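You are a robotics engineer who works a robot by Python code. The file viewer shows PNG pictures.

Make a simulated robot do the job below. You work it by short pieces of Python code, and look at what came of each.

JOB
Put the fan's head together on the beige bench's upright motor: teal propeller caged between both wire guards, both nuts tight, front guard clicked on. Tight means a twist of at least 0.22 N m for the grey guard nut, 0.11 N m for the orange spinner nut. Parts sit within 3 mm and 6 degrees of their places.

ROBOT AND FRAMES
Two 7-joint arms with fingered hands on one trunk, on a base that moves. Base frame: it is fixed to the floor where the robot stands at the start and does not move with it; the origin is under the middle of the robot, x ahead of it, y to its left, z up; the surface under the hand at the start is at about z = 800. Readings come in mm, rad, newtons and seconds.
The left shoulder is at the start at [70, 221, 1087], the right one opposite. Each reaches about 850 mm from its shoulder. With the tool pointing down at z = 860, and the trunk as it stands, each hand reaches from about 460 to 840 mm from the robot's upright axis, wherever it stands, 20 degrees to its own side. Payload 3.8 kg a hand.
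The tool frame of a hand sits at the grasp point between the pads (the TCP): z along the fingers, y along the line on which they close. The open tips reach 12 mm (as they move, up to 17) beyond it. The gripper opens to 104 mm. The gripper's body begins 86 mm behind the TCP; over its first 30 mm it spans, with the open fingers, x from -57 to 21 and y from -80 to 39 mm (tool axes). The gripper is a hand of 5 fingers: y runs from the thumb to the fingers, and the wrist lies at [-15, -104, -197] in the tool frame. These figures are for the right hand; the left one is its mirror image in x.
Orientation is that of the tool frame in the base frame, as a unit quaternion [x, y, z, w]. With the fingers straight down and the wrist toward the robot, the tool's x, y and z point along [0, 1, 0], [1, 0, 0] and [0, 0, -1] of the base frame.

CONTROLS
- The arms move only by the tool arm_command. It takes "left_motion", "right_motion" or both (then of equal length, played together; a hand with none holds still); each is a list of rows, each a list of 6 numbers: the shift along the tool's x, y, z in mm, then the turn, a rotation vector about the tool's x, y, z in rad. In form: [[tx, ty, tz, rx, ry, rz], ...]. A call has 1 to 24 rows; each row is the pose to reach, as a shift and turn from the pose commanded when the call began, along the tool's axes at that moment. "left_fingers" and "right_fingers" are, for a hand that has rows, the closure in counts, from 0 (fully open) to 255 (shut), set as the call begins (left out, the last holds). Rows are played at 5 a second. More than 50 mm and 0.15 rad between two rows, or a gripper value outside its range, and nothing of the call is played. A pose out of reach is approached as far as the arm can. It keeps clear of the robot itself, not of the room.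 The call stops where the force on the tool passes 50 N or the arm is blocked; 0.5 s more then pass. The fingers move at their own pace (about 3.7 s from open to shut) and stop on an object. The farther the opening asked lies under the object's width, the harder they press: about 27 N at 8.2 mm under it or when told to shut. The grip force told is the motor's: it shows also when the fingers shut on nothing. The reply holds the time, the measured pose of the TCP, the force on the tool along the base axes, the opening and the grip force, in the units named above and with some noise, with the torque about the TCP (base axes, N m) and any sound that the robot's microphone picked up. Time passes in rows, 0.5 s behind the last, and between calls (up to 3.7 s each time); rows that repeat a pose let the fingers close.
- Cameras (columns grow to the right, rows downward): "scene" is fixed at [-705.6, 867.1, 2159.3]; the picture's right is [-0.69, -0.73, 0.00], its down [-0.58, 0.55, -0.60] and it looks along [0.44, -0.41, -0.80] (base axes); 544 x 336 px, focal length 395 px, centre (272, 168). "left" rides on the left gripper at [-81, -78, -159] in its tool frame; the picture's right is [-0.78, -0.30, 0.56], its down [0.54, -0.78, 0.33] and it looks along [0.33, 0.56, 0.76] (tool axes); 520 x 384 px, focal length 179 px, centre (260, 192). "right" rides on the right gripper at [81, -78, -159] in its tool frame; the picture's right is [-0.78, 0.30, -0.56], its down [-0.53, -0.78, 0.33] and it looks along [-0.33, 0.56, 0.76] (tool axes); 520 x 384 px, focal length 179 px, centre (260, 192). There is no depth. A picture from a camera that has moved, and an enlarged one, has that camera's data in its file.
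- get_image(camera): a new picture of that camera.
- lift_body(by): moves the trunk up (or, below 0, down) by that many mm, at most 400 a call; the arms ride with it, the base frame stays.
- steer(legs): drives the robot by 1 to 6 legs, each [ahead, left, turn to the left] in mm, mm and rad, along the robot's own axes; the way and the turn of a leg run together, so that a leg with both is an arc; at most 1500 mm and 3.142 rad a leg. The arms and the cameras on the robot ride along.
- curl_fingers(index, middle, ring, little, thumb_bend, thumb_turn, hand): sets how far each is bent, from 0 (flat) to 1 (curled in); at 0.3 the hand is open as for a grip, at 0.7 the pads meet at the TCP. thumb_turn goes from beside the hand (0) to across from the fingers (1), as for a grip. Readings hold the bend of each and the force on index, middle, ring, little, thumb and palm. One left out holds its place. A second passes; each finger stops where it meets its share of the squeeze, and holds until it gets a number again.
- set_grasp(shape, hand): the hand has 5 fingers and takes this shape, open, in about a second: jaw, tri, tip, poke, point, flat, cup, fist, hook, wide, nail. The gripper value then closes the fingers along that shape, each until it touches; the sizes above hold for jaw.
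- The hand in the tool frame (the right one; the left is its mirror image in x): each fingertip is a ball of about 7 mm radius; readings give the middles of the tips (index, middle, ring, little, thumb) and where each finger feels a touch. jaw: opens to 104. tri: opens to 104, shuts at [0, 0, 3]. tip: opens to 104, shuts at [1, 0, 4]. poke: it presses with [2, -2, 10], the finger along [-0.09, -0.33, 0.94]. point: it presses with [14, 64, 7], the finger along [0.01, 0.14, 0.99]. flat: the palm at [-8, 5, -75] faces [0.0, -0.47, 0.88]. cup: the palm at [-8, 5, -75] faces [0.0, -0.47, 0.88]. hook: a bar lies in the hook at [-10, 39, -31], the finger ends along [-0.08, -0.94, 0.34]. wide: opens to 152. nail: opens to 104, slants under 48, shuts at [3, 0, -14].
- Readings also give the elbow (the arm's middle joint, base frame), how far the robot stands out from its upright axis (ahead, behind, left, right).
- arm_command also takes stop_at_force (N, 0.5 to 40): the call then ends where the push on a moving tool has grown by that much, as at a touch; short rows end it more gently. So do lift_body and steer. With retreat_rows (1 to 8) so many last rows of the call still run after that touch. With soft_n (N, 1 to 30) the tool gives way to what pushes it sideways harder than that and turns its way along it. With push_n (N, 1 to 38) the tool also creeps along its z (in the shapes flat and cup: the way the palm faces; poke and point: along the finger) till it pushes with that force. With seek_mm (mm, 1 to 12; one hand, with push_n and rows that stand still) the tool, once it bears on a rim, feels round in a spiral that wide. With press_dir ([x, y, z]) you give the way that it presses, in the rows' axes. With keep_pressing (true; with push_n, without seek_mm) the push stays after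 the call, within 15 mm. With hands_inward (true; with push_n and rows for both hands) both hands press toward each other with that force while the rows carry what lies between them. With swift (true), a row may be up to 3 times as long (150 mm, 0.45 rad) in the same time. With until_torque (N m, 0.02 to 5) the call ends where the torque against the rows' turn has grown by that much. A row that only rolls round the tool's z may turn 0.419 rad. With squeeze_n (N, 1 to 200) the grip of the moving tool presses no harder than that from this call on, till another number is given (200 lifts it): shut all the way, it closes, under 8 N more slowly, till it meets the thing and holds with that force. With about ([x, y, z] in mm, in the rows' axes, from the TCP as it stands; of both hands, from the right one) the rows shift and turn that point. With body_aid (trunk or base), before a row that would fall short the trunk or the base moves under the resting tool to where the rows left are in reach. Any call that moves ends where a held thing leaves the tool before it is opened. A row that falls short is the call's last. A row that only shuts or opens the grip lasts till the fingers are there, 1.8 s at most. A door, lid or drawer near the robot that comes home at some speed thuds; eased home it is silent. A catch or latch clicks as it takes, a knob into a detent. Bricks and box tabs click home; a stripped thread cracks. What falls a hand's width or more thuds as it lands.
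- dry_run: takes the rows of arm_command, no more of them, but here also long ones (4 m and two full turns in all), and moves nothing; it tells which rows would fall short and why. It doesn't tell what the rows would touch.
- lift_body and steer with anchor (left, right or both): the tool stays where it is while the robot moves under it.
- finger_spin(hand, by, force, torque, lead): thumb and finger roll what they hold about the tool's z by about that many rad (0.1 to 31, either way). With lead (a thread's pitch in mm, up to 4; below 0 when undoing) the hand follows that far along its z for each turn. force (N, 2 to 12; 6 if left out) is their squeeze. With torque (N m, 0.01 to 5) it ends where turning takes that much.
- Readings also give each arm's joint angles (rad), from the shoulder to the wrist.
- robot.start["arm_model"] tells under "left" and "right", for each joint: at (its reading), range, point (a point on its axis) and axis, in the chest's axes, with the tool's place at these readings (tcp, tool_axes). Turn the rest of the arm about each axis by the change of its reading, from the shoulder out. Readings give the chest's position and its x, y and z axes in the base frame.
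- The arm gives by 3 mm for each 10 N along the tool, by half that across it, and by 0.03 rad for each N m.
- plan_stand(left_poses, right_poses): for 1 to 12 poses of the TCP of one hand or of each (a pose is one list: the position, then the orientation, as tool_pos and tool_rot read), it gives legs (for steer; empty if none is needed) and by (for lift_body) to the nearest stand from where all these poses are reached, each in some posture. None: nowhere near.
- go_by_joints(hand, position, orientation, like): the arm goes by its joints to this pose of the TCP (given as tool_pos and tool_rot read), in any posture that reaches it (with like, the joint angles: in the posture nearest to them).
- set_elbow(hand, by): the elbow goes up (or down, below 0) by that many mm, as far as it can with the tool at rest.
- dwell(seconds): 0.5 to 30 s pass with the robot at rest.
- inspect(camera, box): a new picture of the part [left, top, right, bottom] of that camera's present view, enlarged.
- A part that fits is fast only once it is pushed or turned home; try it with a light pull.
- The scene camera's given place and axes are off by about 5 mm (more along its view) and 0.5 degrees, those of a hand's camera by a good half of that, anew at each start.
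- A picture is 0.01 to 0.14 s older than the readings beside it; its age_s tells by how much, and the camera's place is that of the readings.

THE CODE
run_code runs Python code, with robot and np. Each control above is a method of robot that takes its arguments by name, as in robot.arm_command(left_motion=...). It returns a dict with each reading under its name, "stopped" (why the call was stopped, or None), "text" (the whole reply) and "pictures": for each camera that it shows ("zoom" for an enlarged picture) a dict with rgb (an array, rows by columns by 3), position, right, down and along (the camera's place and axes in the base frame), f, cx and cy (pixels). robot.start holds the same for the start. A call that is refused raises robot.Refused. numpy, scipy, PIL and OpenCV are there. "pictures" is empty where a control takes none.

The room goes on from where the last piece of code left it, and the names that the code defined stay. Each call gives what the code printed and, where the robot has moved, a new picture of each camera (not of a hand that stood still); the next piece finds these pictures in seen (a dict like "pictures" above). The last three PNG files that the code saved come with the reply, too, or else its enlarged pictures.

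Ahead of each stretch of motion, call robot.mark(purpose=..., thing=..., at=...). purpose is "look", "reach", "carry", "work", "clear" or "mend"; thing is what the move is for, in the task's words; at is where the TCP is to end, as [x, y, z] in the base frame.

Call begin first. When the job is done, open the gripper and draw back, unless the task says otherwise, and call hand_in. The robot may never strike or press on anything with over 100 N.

Request:
begin()

```text
The code runs in /workdir/runs/start0.
t: 0.0
left_tool_pos: [336.2, 475.5, 1138.5]
left_tool_rot: [0.707, 0.707, 0.001, 0.0]
left_ft_force: [0.3, 0.0, 0.1]
left_wrist_torque: [0.01, 0.01, 0.01]
left_finger_gap: 103.6
left_gripper_force: 0.1
left_shape: jaw
left_bend: [0.3, 0.3, 0.3, 0.3, 0.3, 0.97]
left_finger forces: [0.0, 0.0, 0.1, 0.0, 0.1, 0.1]
left_fingertips: [[-5.7, 58.0, 3.3], [11.3, 59.2, 3.5], [28.3, 60.3, 0.9], [43.5, 57.2, -18.2], [0.2, -58.8, 1.8]]
left_joint angles: [0.119, 1.339, 1.161, 1.941, 1.552, -2.011, 0.171]
left_elbow: [77.4, 512.2, 1045.2]
right_tool_pos: [555.9, -6.7, 1093.5]
right_tool_rot: [0.706, 0.708, 0.0, 0.001]
right_ft_force: [0.0, -1.1, 0.9]
right_wrist_torque: [-0.04, 0.04, 0.02]
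right_finger_gap: 103.6
right_gripper_force: 0.1
right_shape: jaw
right_bend: [0.3, 0.3, 0.3, 0.3, 0.3, 0.97]
right_finger forces: [0.0, 0.1, 0.0, 0.0, 0.1, 0.0]
right_fingertips: [[6.1, 58.6, 2.9], [-10.7, 59.7, 3.9], [-28.1, 58.4, 0.3], [-43.4, 56.8, -18.9], [0.2, -58.8, 2.2]]
right_joint angles: [1.95, 0.354, -1.171, 1.59, -2.025, 1.777, -2.046]
right_elbow: [347.5, -297.4, 1146.5]
trunk travel left (down, up): [-172.0, 285.0]
robot x, y, heading: [1.0, 1.5, -0.0]
stands out: [633.0, 332.0, 570.0, 370.0]
chest position: [32.3, -0.5, 1094.8]
chest axes: [[0.9775, 0.0, -0.2109], [0.0, 1.0, -0.0001], [0.2109, 0.0001, 0.9775]]
at 0 s; pictures: scene, right, left
```

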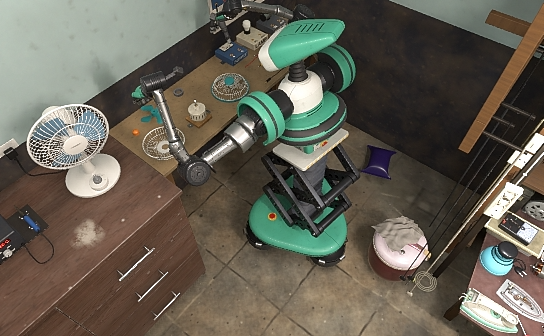

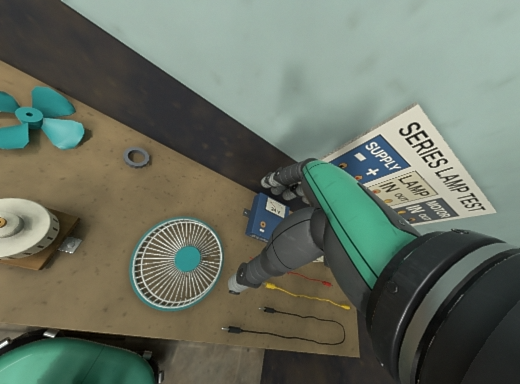

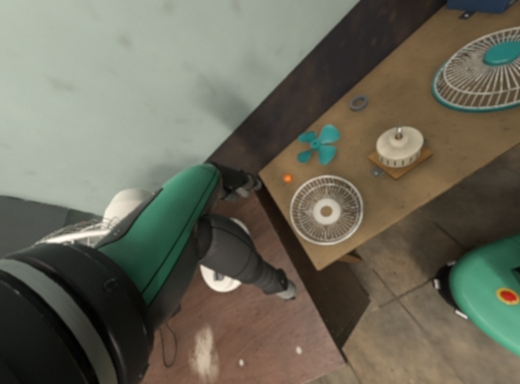

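```python
import pprint
print(robot.start.keys())
for k,v in robot.start['pictures'].items():
    print(k,{a:b for a,b in v.items() if a!='rgb'})
pprint.pprint(robot.start['arm_model'])
a=robot.inspect(camera='scene',box=[120,60,270,170])
b=robot.inspect(camera='left',box=[270,85,440,255])
c=robot.inspect(camera='right',box=[0,70,240,320])
print({a:b for a,b in a['pictures']['zoom'].items() if a!='rgb'},a['pictures']['zoom']['rgb'].shape)
```

```text
dict_keys(['stopped', 'text', 't', 'left_tool_pos', 'left_tool_rot', 'left_ft_force', 'left_wrist_torque', 'left_finger_gap', 'left_gripper_force', 'left_shape', 'left_bend', 'left_finger forces', 'left_fingertips', 'left_joint angles', 'left_elbow', 'right_tool_pos', 'right_tool_rot', 'right_ft_force', 'right_wrist_torque', 'right_finger_gap', 'right_gripper_force', 'right_shape', 'right_bend', 'right_finger forces', 'right_fingertips', 'right_joint angles', 'right_elbow', 'trunk travel left (down, up)', 'robot x, y, heading', 'stands out', 'chest position', 'chest axes', 'pictures', 'arm_model'])
scene {'position': array([-705.6,  867.1, 2159.3]), 'right': array([-0.6866, -0.7271,  0.    ]), 'down': array([-0.5793,  0.547 , -0.6043]), 'along': array([ 0.4394, -0.4149, -0.7967]), 'f': 394.8, 'cx': 272.0, 'cy': 168.0, 'age_s': 0.116}
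right {'position': array([ 478.7,   75.3, 1252.5]), 'right': array([ 0.2965, -0.7761,  0.5567]), 'down': array([-0.7763, -0.5354, -0.3328]), 'along': array([ 0.5563, -0.3334, -0.7612]), 'f': 178.6, 'cx': 260.0, 'cy': 192.0, 'age_s': 0.109}
left {'position': array([ 257.9,  394.5, 1296.7]), 'right': array([-0.2965, -0.7759, -0.5567]), 'down': array([-0.7758,  0.5358, -0.3335]), 'along': array([ 0.5571,  0.333 , -0.7608]), 'f': 178.6, 'cx': 260.0, 'cy': 192.0, 'age_s': 0.107}
{'left': {'at': [0.11851, 1.33814, 1.16029, 1.94046, 1.55177, -2.0101, 0.17139],
          'axis': [[0.0, -1.0, -0.0001],
                   [0.9929, 0.0, 0.1186],
                   [-0.0273, -0.9731, 0.2288],
                   [0.9565, -0.092, -0.2769],
                   [-0.261, 0.1545, -0.9529],
                   [-0.1122, -0.9853, -0.129],
                   [-0.7568, 0.0006, 0.6537]],
          'point': [[39.7, 151.9, 0.2],
                    [39.7, 221.0, 0.2],
                    [42.1, 306.2, -19.8],
                    [56.2, 511.4, -39.0],
                    [87.5, 524.3, 64.7],
                    [145.7, 489.8, 277.2],
                    [187.3, 489.8, 241.3]],
          'range': [[-1.15192, 2.96706],
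                    [-0.40143, 2.56563],
                    [-2.56563, 2.56563],
                    [0.03491, 2.51327],
                    [-2.86234, 2.86234],
                    [-2.00713, 2.00713],
                    [-3.00197, 3.00197]],
          'slides': [False, False, False, False, False, False, False],
          'tcp': [289.4, 474.7, 106.4],
          'tool_axes': [[0.0008, 1.0, 0.0],
                        [0.9775, -0.0008, 0.211],
                        [0.211, -0.0002, -0.9775]]},
 'right': {'at': [1.94883,
                  0.35517,
                  -1.17181,
                  1.59017,
                  -2.02458,
                  1.77727,
                  -2.04553],
           'axis': [[0.0, -1.0, -0.0001],
                    [0.3693, 0.0001, -0.9293],
                    [0.8714, -0.3477, 0.3462],
                    [-0.4658, -0.3644, 0.8064],
                    [0.1373, 0.8705, 0.4726],
                    [-0.5815, 0.4571, -0.673],
                    [0.7567, 0.0002, -0.6538]],
           'point': [[39.7, -152.2, 0.2],
                     [39.7, -221.2, 0.2],
                     [116.0, -251.7, 30.5],
                     [298.7, -297.2, 115.5],
                     [339.0, -215.6, 175.6],
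                     [369.6, -21.5, 281.0],
                     [411.2, -21.5, 245.0]],
           'range': [[-1.15192, 2.96706],
                     [-0.40143, 2.56563],
                     [-2.56563, 2.56563],
                     [0.03491, 2.51327],
                     [-2.86234, 2.86234],
                     [-2.00713, 2.00713],
                     [-3.00197, 3.00197]],
           'slides': [False, False, False, False, False, False, False],
           'tcp': [513.3, -6.5, 110.2],
           'tool_axes': [[-0.0001, 1.0, 0.0002],
                         [0.9775, 0.0, 0.2109],
                         [0.2109, 0.0002, -0.9775]]}}
{'position': array([-705.6,  867.1, 2159.3]), 'right': array([-0.6866, -0.7271,  0.    ]), 'down': array([-0.5793,  0.547 , -0.6043]), 'along': array([ 0.4394, -0.4149, -0.7967]), 'f': 1206.1, 'cx': 507.2, 'cy': 329.9, 'age_s': 0.116} (336, 544, 3)
at 0 s; pictures: 002_zoom.png, 003_zoom.png, 004_zoom.png
```

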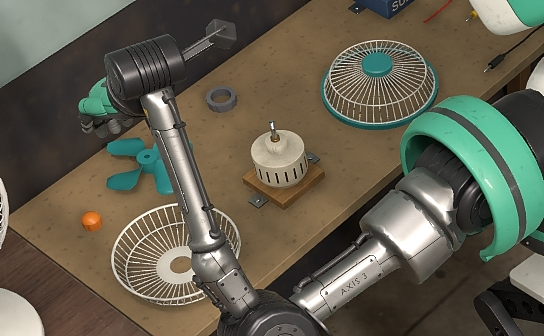

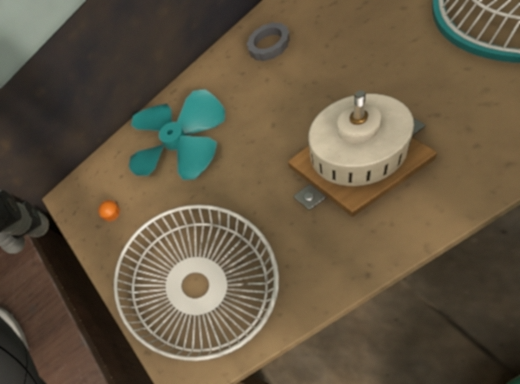

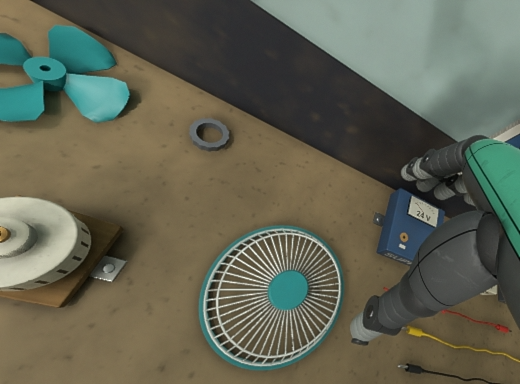

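```python
from PIL import Image, ImageDraw
import cv2
from scipy.spatial.transform import Rotation as R
Z={}
def zoom(cam,box,name,scale=2):
    p=robot.inspect(camera=cam,box=box)['pictures']['zoom']
    Z[name]=p
    im=Image.fromarray(p['rgb'])
    im=im.resize((im.width*scale,im.height*scale),Image.BICUBIC)
    im.save(name+'.png')
    return p
def zc(cam,cx,cy,w,name,scale=2):
    asp=336/544 if cam=='scene' else 384/520
    W,H=(544,336) if cam=='scene' else (520,384)
    h=w*asp
    l=min(max(cx-w/2,0),W-w);t=min(max(cy-h/2,0),H-h)
    return zoom(cam,[l,t,l+w,t+h],name,scale)
def ray(p,u,v):
    d=np.array(p['along'])+np.array(p['right'])*(u-p['cx'])/p['f']+np.array(p['down'])*(v-p['cy'])/p['f']
    return np.array(p['position'],float),d/np.linalg.norm(d)
def onz(p,u,v,z):
    o,d=ray(p,u,v);return o+d*(z-o[2])/d[2]
def proj(p,X):
    X=np.asarray(X,float)-np.array(p['position'])
    zz=X@np.array(p['along'])
    return np.stack([p['cx']+p['f']*(X@np.array(p['right']))/zz,p['cy']+p['f']*(X@np.array(p['down']))/zz],-1)
def tri(obs):
    A=np.zeros((3,3));b=np.zeros(3);rs=[]
    for p,u,v in obs:
        o,d=ray(p,u,v);M=np.eye(3)-np.outer(d,d);A+=M;b+=M@o;rs.append((o,M))
    X=np.linalg.solve(A,b)
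    return X,[float(np.linalg.norm(M@(X-o))) for o,M in rs]
np.set_printoptions(precision=2,suppress=True)
zc('scene',197,111,60,'s_motor')
zc('left',400,150,86,'l_motor')
zc('right',43,232,100,'r_motor')
```

```text
at 0 s; pictures: s_motor.png, l_motor.png, r_motor.png
```

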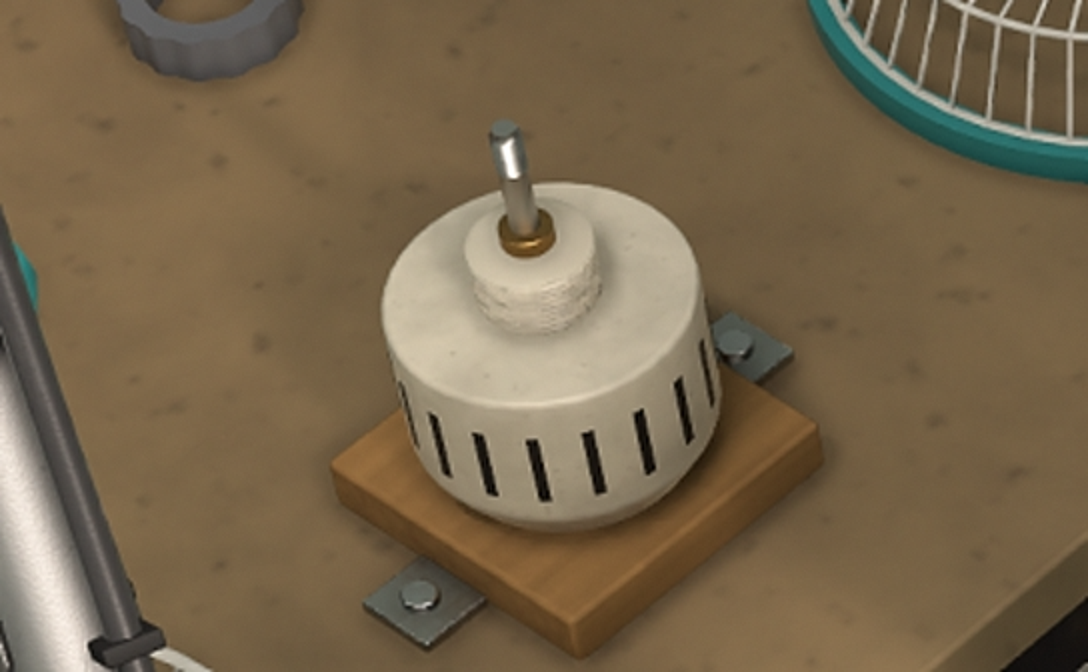

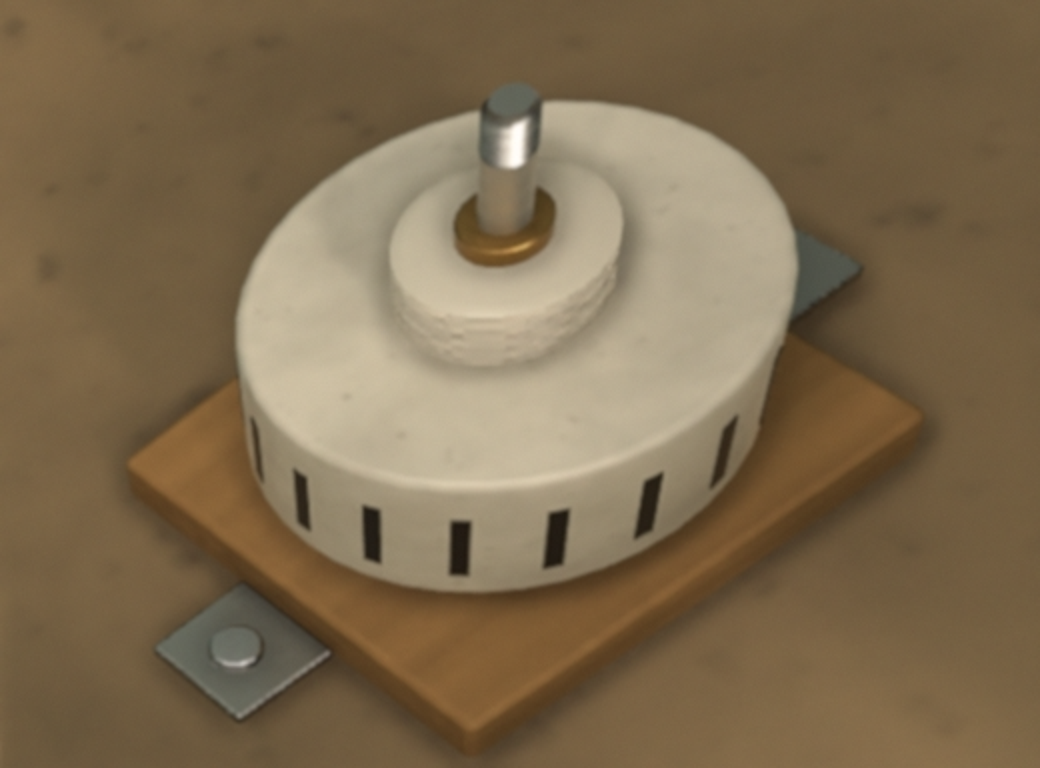

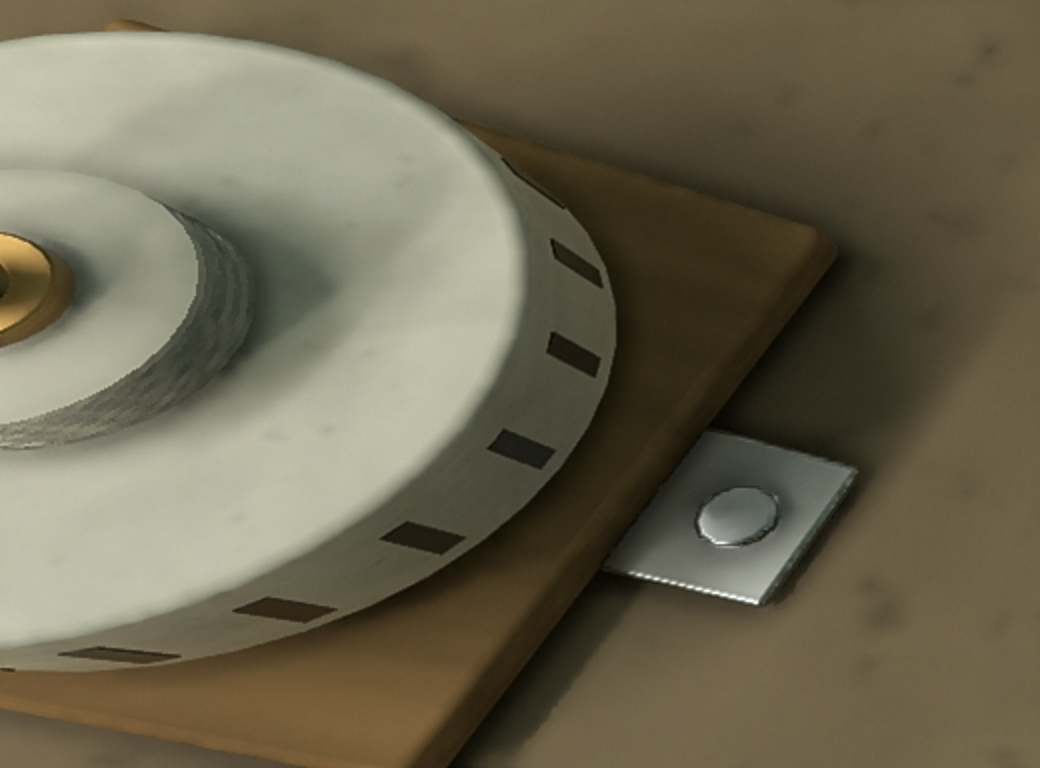

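```python
zc('scene',179,93,50,'s_nut')
zc('left',359,103,60,'l_nut')
zc('right',137,157,70,'r_nut')
for k in Z: print(k,Z[k]['f'],Z[k]['cx'],Z[k]['cy'])
```

```text
s_motor 3580.0 952.0 684.8
l_motor 1078.1 -585.3 445.6
r_motor 928.5 1352.0 -16.0
s_nut 4295.9 1283.8 984.0
l_nut 1544.3 -596.2 961.7
r_nut 1326.5 1173.7 452.0
at 0 s; pictures: s_nut.png, l_nut.png, r_nut.png
```

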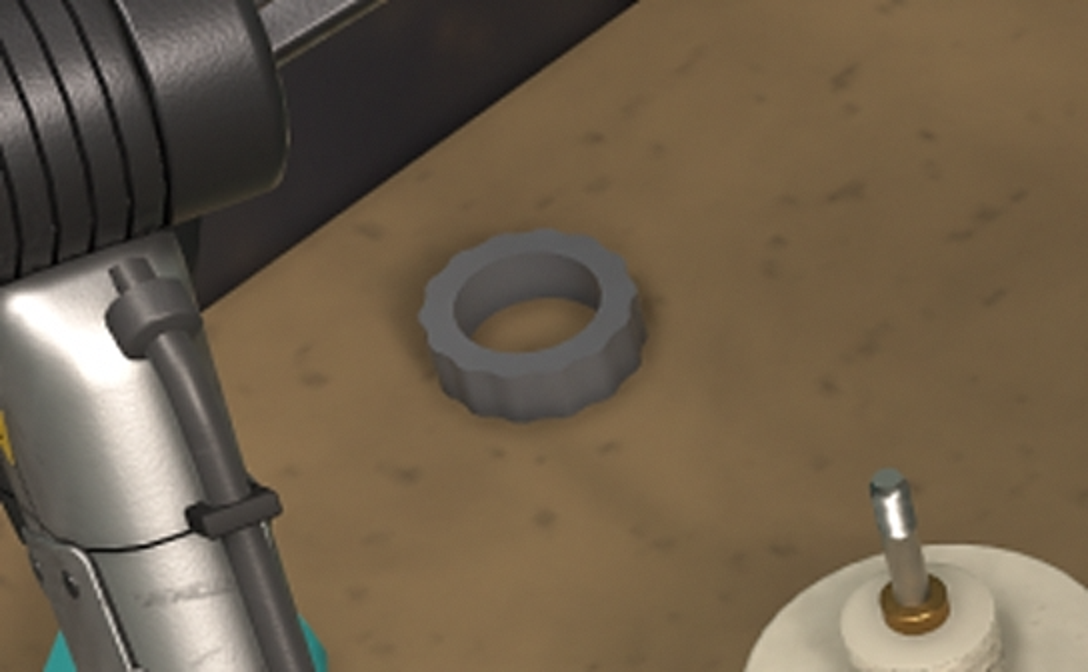

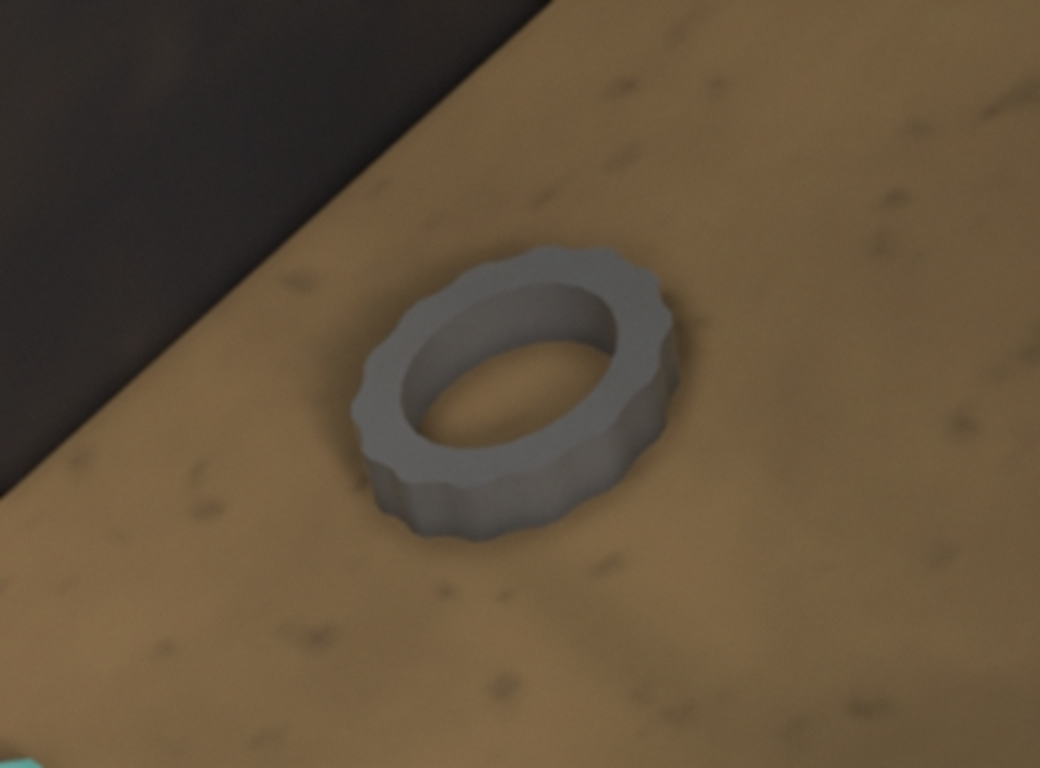

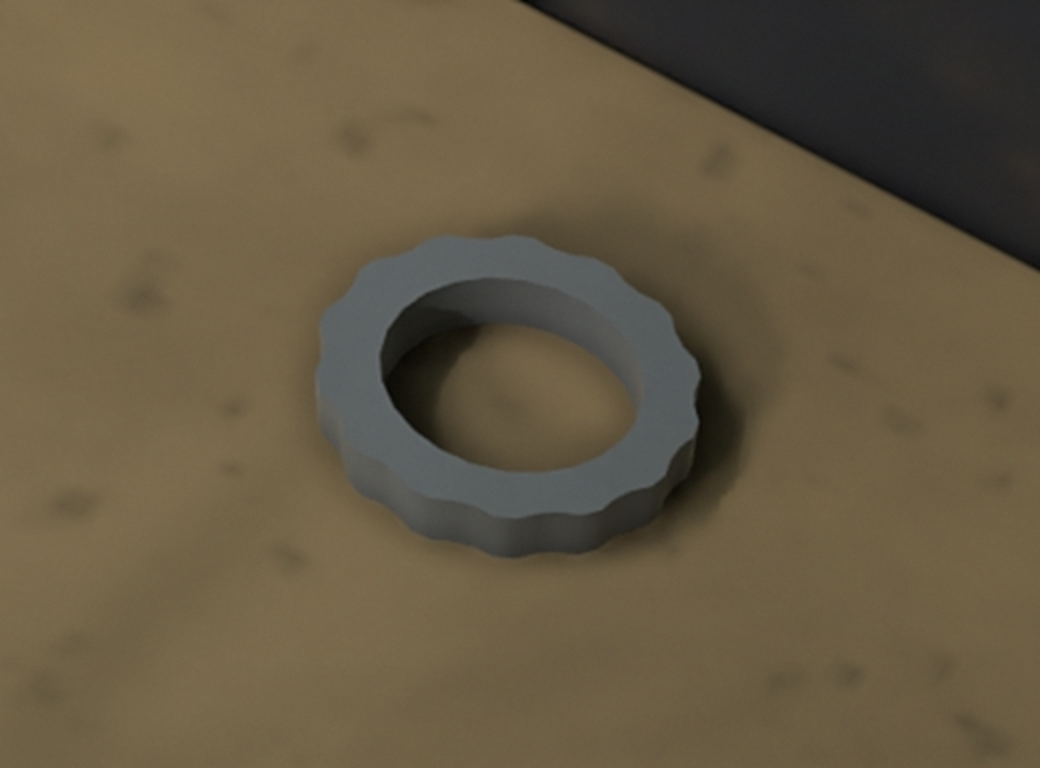

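```python
zc('scene',149,121,60,'s_prop')
zc('left',315,150,80,'l_prop')
zc('right',45,120,100,'r_prop')
```

```text
at 0 s; pictures: s_prop.png, l_prop.png, r_prop.png
```

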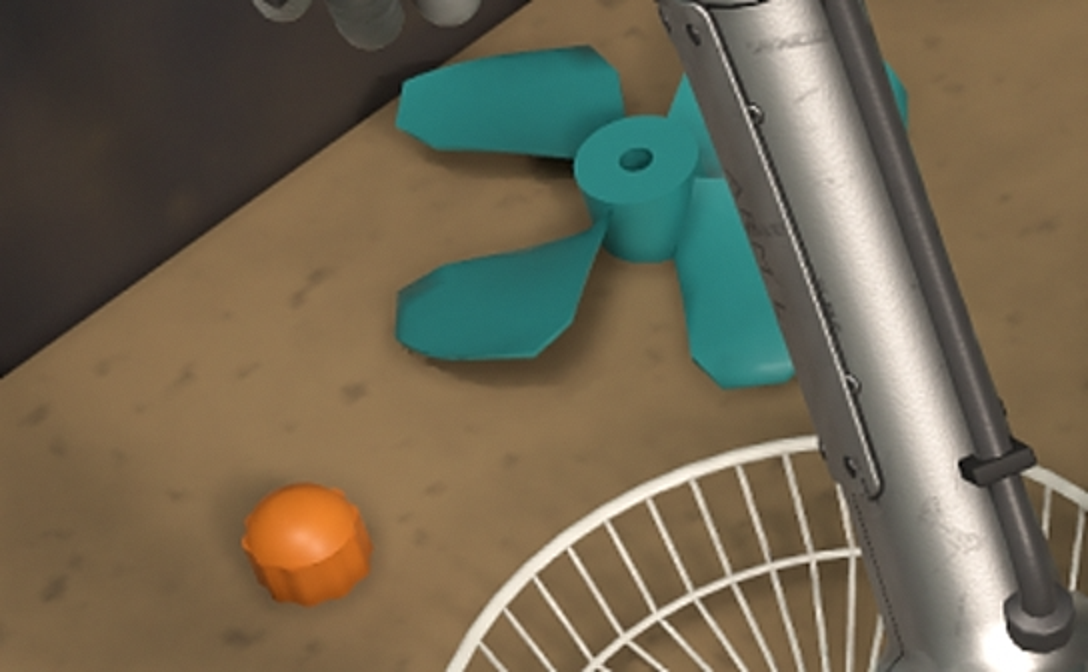

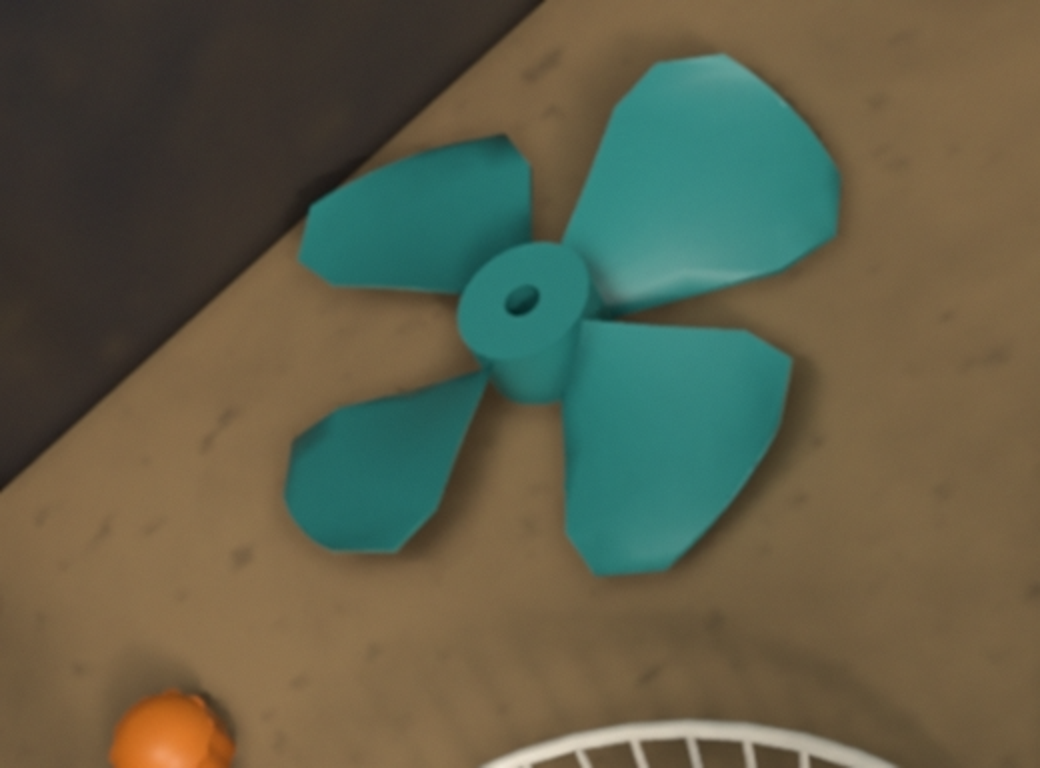

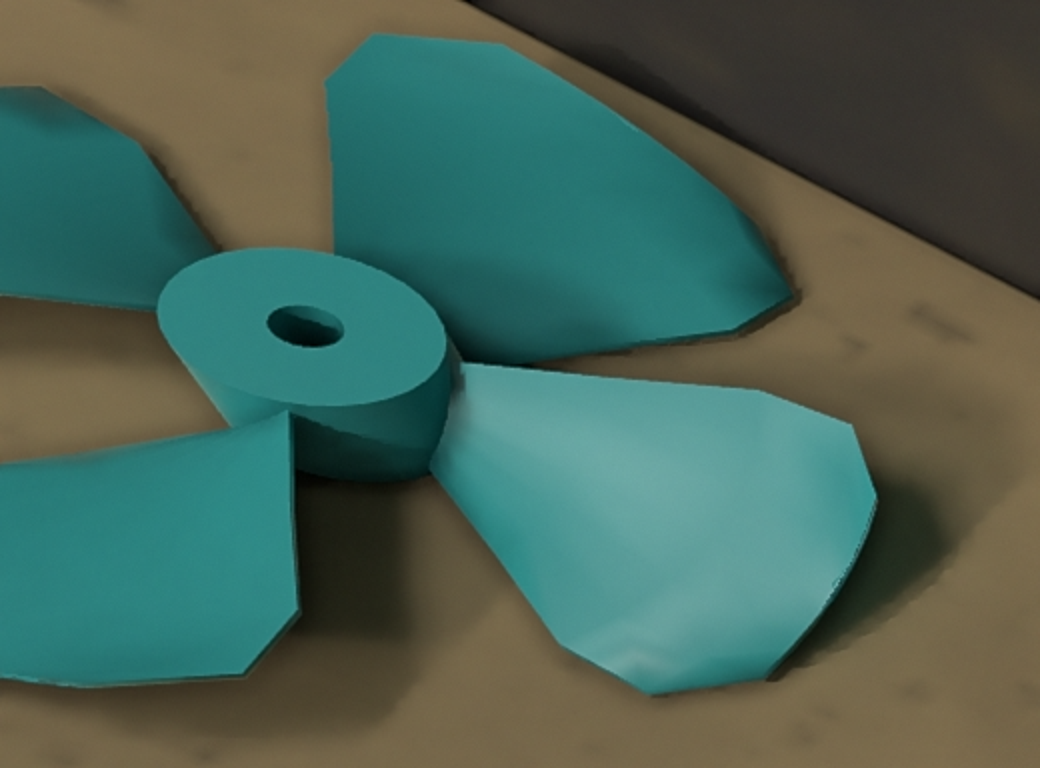

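```python
zc('scene',231,87,60,'s_front')
zc('left',470,68,130,'l_front')
zc('right',177,264,140,'r_front')
```

```text
at 0 s; pictures: s_front.png, l_front.png, r_front.png
```

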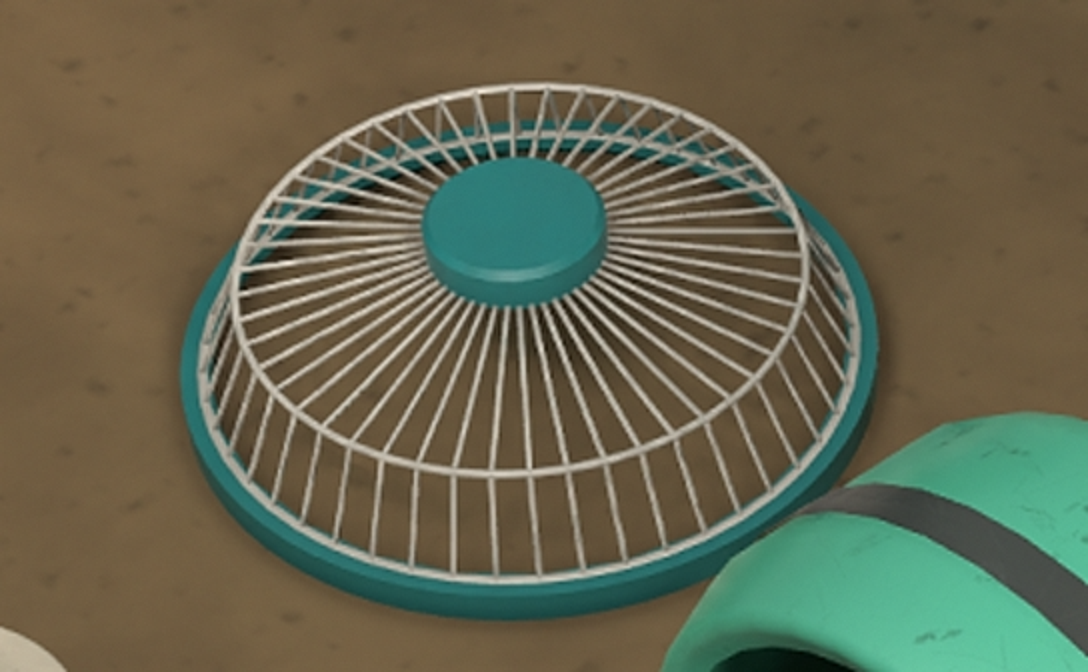

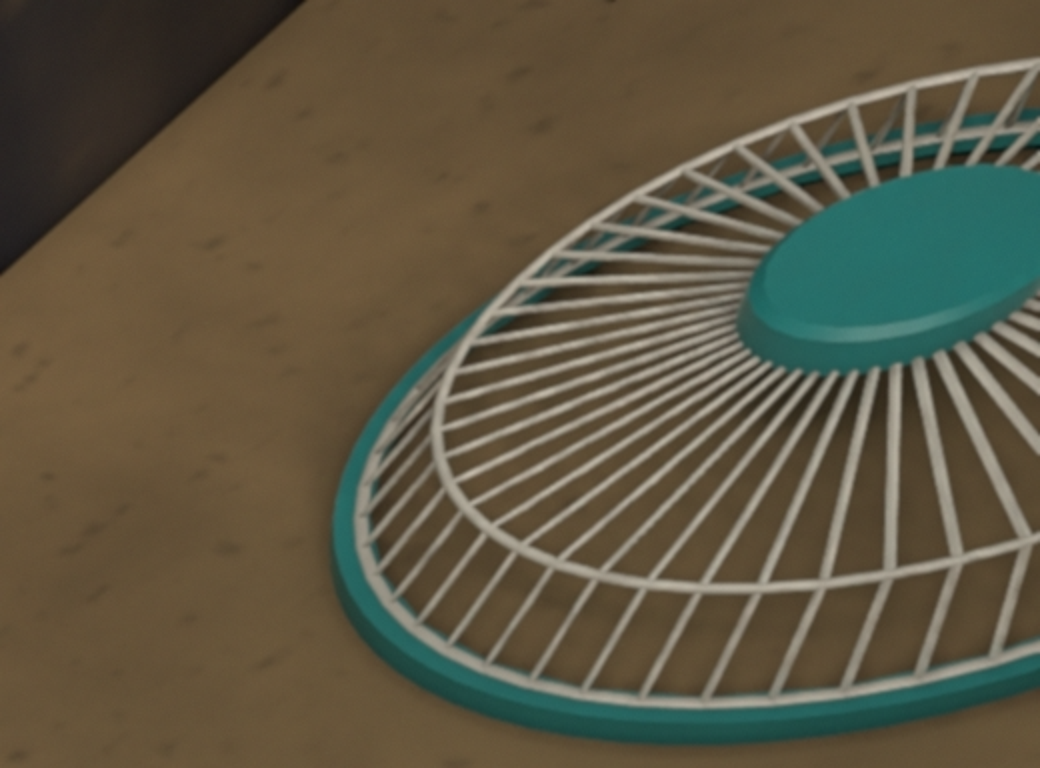

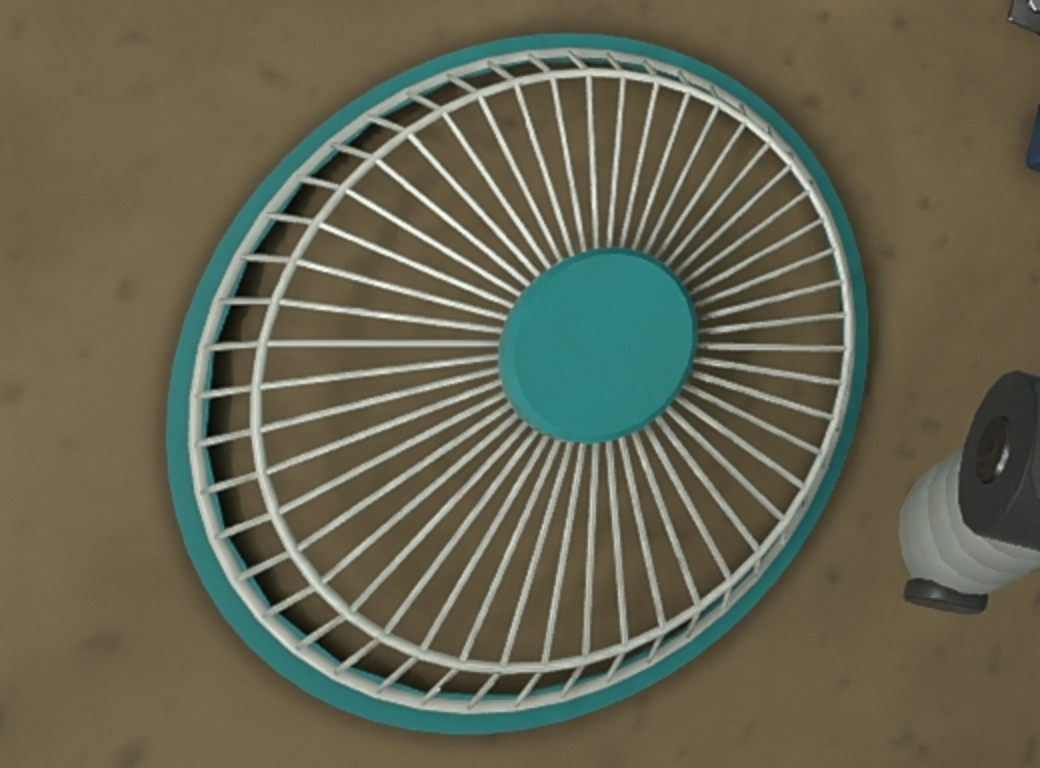

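```python
zc('scene',158,143,70,'s_rear')
zc('left',327,209,105,'l_rear')
zc('left',288,178,40,'l_spin')
```

```text
at 0 s; pictures: s_rear.png, l_rear.png, l_spin.png
```

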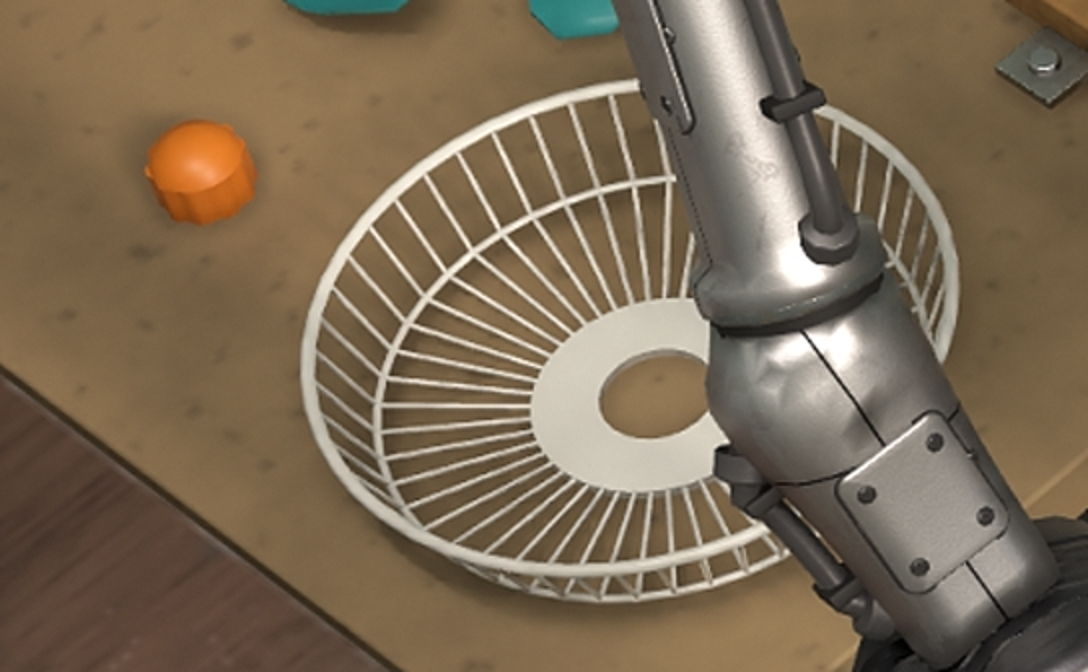

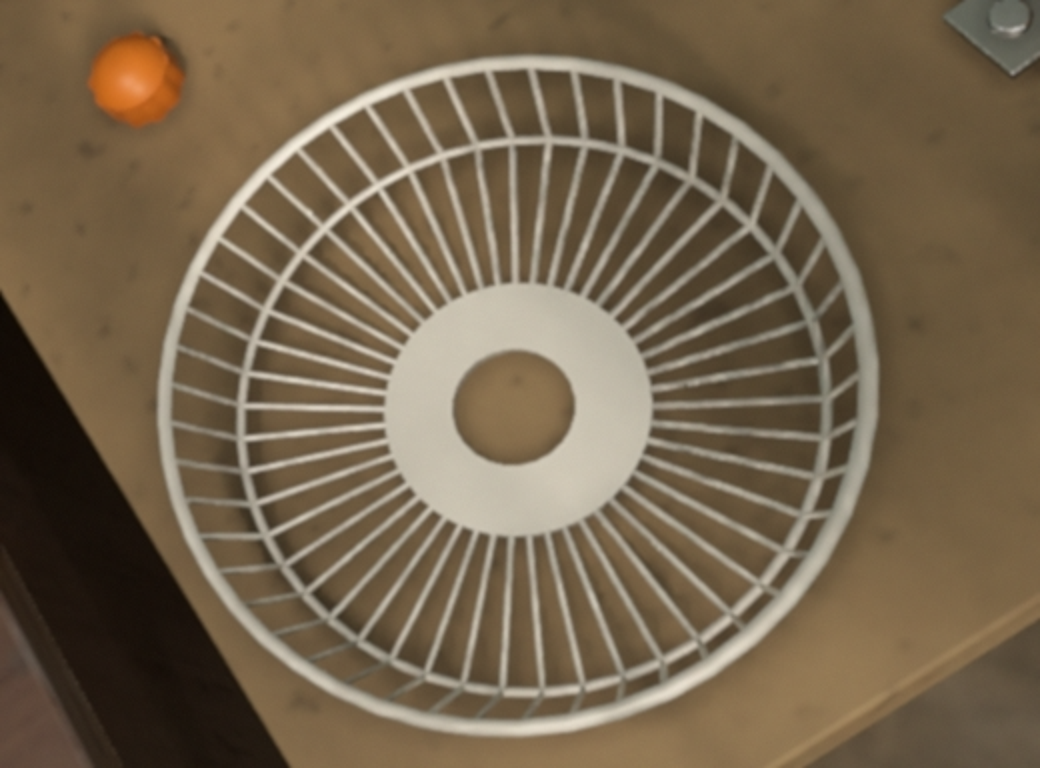

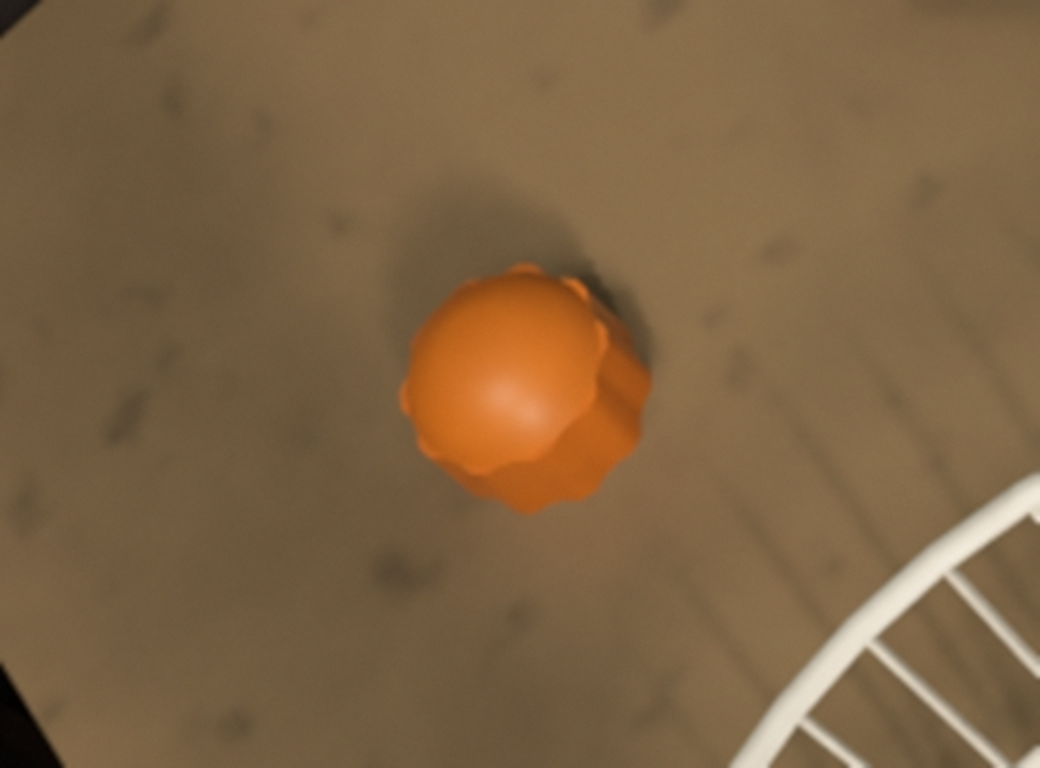

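```python
def T(*o):
    X,e=tri([(Z[n],u/2,v/2) for n,u,v in o]);return X,np.round(e,1)
pts={
'shaft':[('s_motor',504,130),('l_motor',513,102)],
'boltL':[('s_motor',420,594),('l_motor',236,645)],
'boltR':[('s_motor',735,342),('r_motor',736,515)],
'tabR1':[('s_motor',793,350),('l_motor',862,266),('r_motor',760,603)],
'tabR2':[('s_motor',733,312),('r_motor',857,468)],
'tabL1':[('s_motor',363,604),('l_motor',156,650)],
'tabL2':[('s_motor',428,645),('l_motor',239,717)],
'nut':[('s_nut',528,302),('l_nut',509,365),('r_nut',511,374)],
'prop':[('s_prop',636,158),('l_prop',522,300),('r_prop',305,326)],
'cap':[('s_front',514,214),('r_front',603,347)],
'rearhole':[('s_rear',658,393),('l_rear',514,406)],
'spin':[('s_rear',198,160),('l_spin',504,368)],
'bosstop':[('s_motor',530,243),('l_motor',507,238)],
'motortop':[('s_motor',541,293),('l_motor',517,293)],
'speck1':[('s_nut',545,518),('l_nut',503,686),('r_nut',70,503)],
'speck2':[('s_nut',314,378),('l_nut',207,509)],
'speck3':[('s_nut',498,453),('l_nut',444,591),('r_nut',233,408)],
'speck4':[('s_nut',828,385),('l_nut',962,425),('r_nut',848,674)],
}
for k,o in pts.items(): print(k,*T(*o))
```

```text
shaft [430.37 254.64 992.36] [6.5 6.5]
boltL [435.69 298.32 866.08] [3.6 3.6]
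boltR [481.06 169.16 833.9 ] [2.4 2.4]
tabR1 [468.64 162.78 821.61] [10.3 12.2  4.3]
tabR2 [492.72 161.52 831.34] [2.6 2.6]
tabL1 [443.4  309.29 865.03] [2.8 2.8]
tabL2 [425.61 304.65 860.21] [3.7 3.7]
nut [673.85 197.24 834.87] [10.8 11.9  1.9]
prop [636.82 359.07 837.94] [ 9.7 10.7  3.4]
cap [522.76  -1.48 894.8 ] [5.9 5.9]
rearhole [421.15 440.69 846.8 ] [0.5 0.5]
spin [573.47 488.72 854.39] [4.4 4.4]
bosstop [433.99 251.77 952.3 ] [6.1 6.1]
motortop [433.52 251.01 936.19] [5.3 5.3]
speck1 [629.73 227.87 820.  ] [10.  11.7  2.5]
speck2 [581.66 287.55 942.6 ] [3.4 3.4]
speck3 [653.82 223.28 819.92] [10.3 11.7  2.3]
speck4 [667.39 137.45 777.33] [12.  22.4 17.7]
at 0 s; pictures: none, as the robot has not moved
```

```python
import time
def mosaic(cam,box=None,k=4):
    W,H=(544,336) if cam=='scene' else (520,384)
    tw,th=W/k,H/k
    big=np.zeros((H*k,W*k,3),np.uint8);P=None
    for i in range(k):
        for j in range(k):
            b=[j*tw,i*th,(j+1)*tw,(i+1)*th]
            if box is not None and (b[2]<=box[0] or b[0]>=box[2] or b[3]<=box[1] or b[1]>=box[3]): continue
            p=robot.inspect(camera=cam,box=b)['pictures']['zoom']
            big[i*H:(i+1)*H,j*W:(j+1)*W]=p['rgb']
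            if P is None:
                P=dict(p);P['cx']=p['cx']+j*W;P['cy']=p['cy']+i*H;P['all']=[]
            P['all'].append((p['position'],p['f'],p['cx']+j*W,p['cy']+i*H))
    P['rgb']=big;P['cam']=cam
    return P
t=time.time()
M0={'scene':mosaic('scene',[100,20,300,190],8),'left':mosaic('left',None,4),'right':mosaic('right',None,4)}
print(time.time()-t)
for k,p in M0.items(): print(k,p['f'],p['cx'],p['cy'],p['all'][:3])
def ortho(p,z,x0,x1,y0,y1,res=1.0):
    xs=np.arange(x1,x0,-res);ys=np.arange(y1,y0,-res)
    Y,X=np.meshgrid(ys,xs)
    uv=proj(p,np.stack([X,Y,np.full_like(X,z,dtype=float)],-1))-0.5
    return cv2.remap(p['rgb'],uv[...,0].astype(np.float32),uv[...,1].astype(np.float32),cv2.INTER_LINEAR)
for k,p in M0.items():
    Image.fromarray(ortho(p,800,300,820,-250,620,0.75)).save('o_'+k+'.png')
```

```text
12.314016103744507
scene 3158.8 2176.0 1344.0 [(array([-705.6,  867.1, 2159.3]), 3158.8, 2176.0, 1344.0), (array([-705.6,  867.1, 2159.3]), 3158.8, 2176.0, 1344.0), (array([-705.6,  867.1, 2159.3]), 3158.8, 2176.0, 1344.0)]
left 714.2 1040.0 768.0 [(array([ 257.9,  394.5, 1296.7]), 714.2, 1040.0, 768.0), (array([ 257.9,  394.5, 1296.7]), 714.2, 1040.0, 768.0), (array([ 257.9,  394.5, 1296.7]), 714.2, 1040.0, 768.0)]
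right 714.2 1040.0 768.0 [(array([ 478.7,   75.3, 1252.5]), 714.2, 1040.0, 768.0), (array([ 478.7,   75.3, 1252.5]), 714.2, 1040.0, 768.0), (array([ 478.7,   75.3, 1252.5]), 714.2, 1040.0, 768.0)]
at 0 s; pictures: o_scene.png, o_left.png, o_right.png
```

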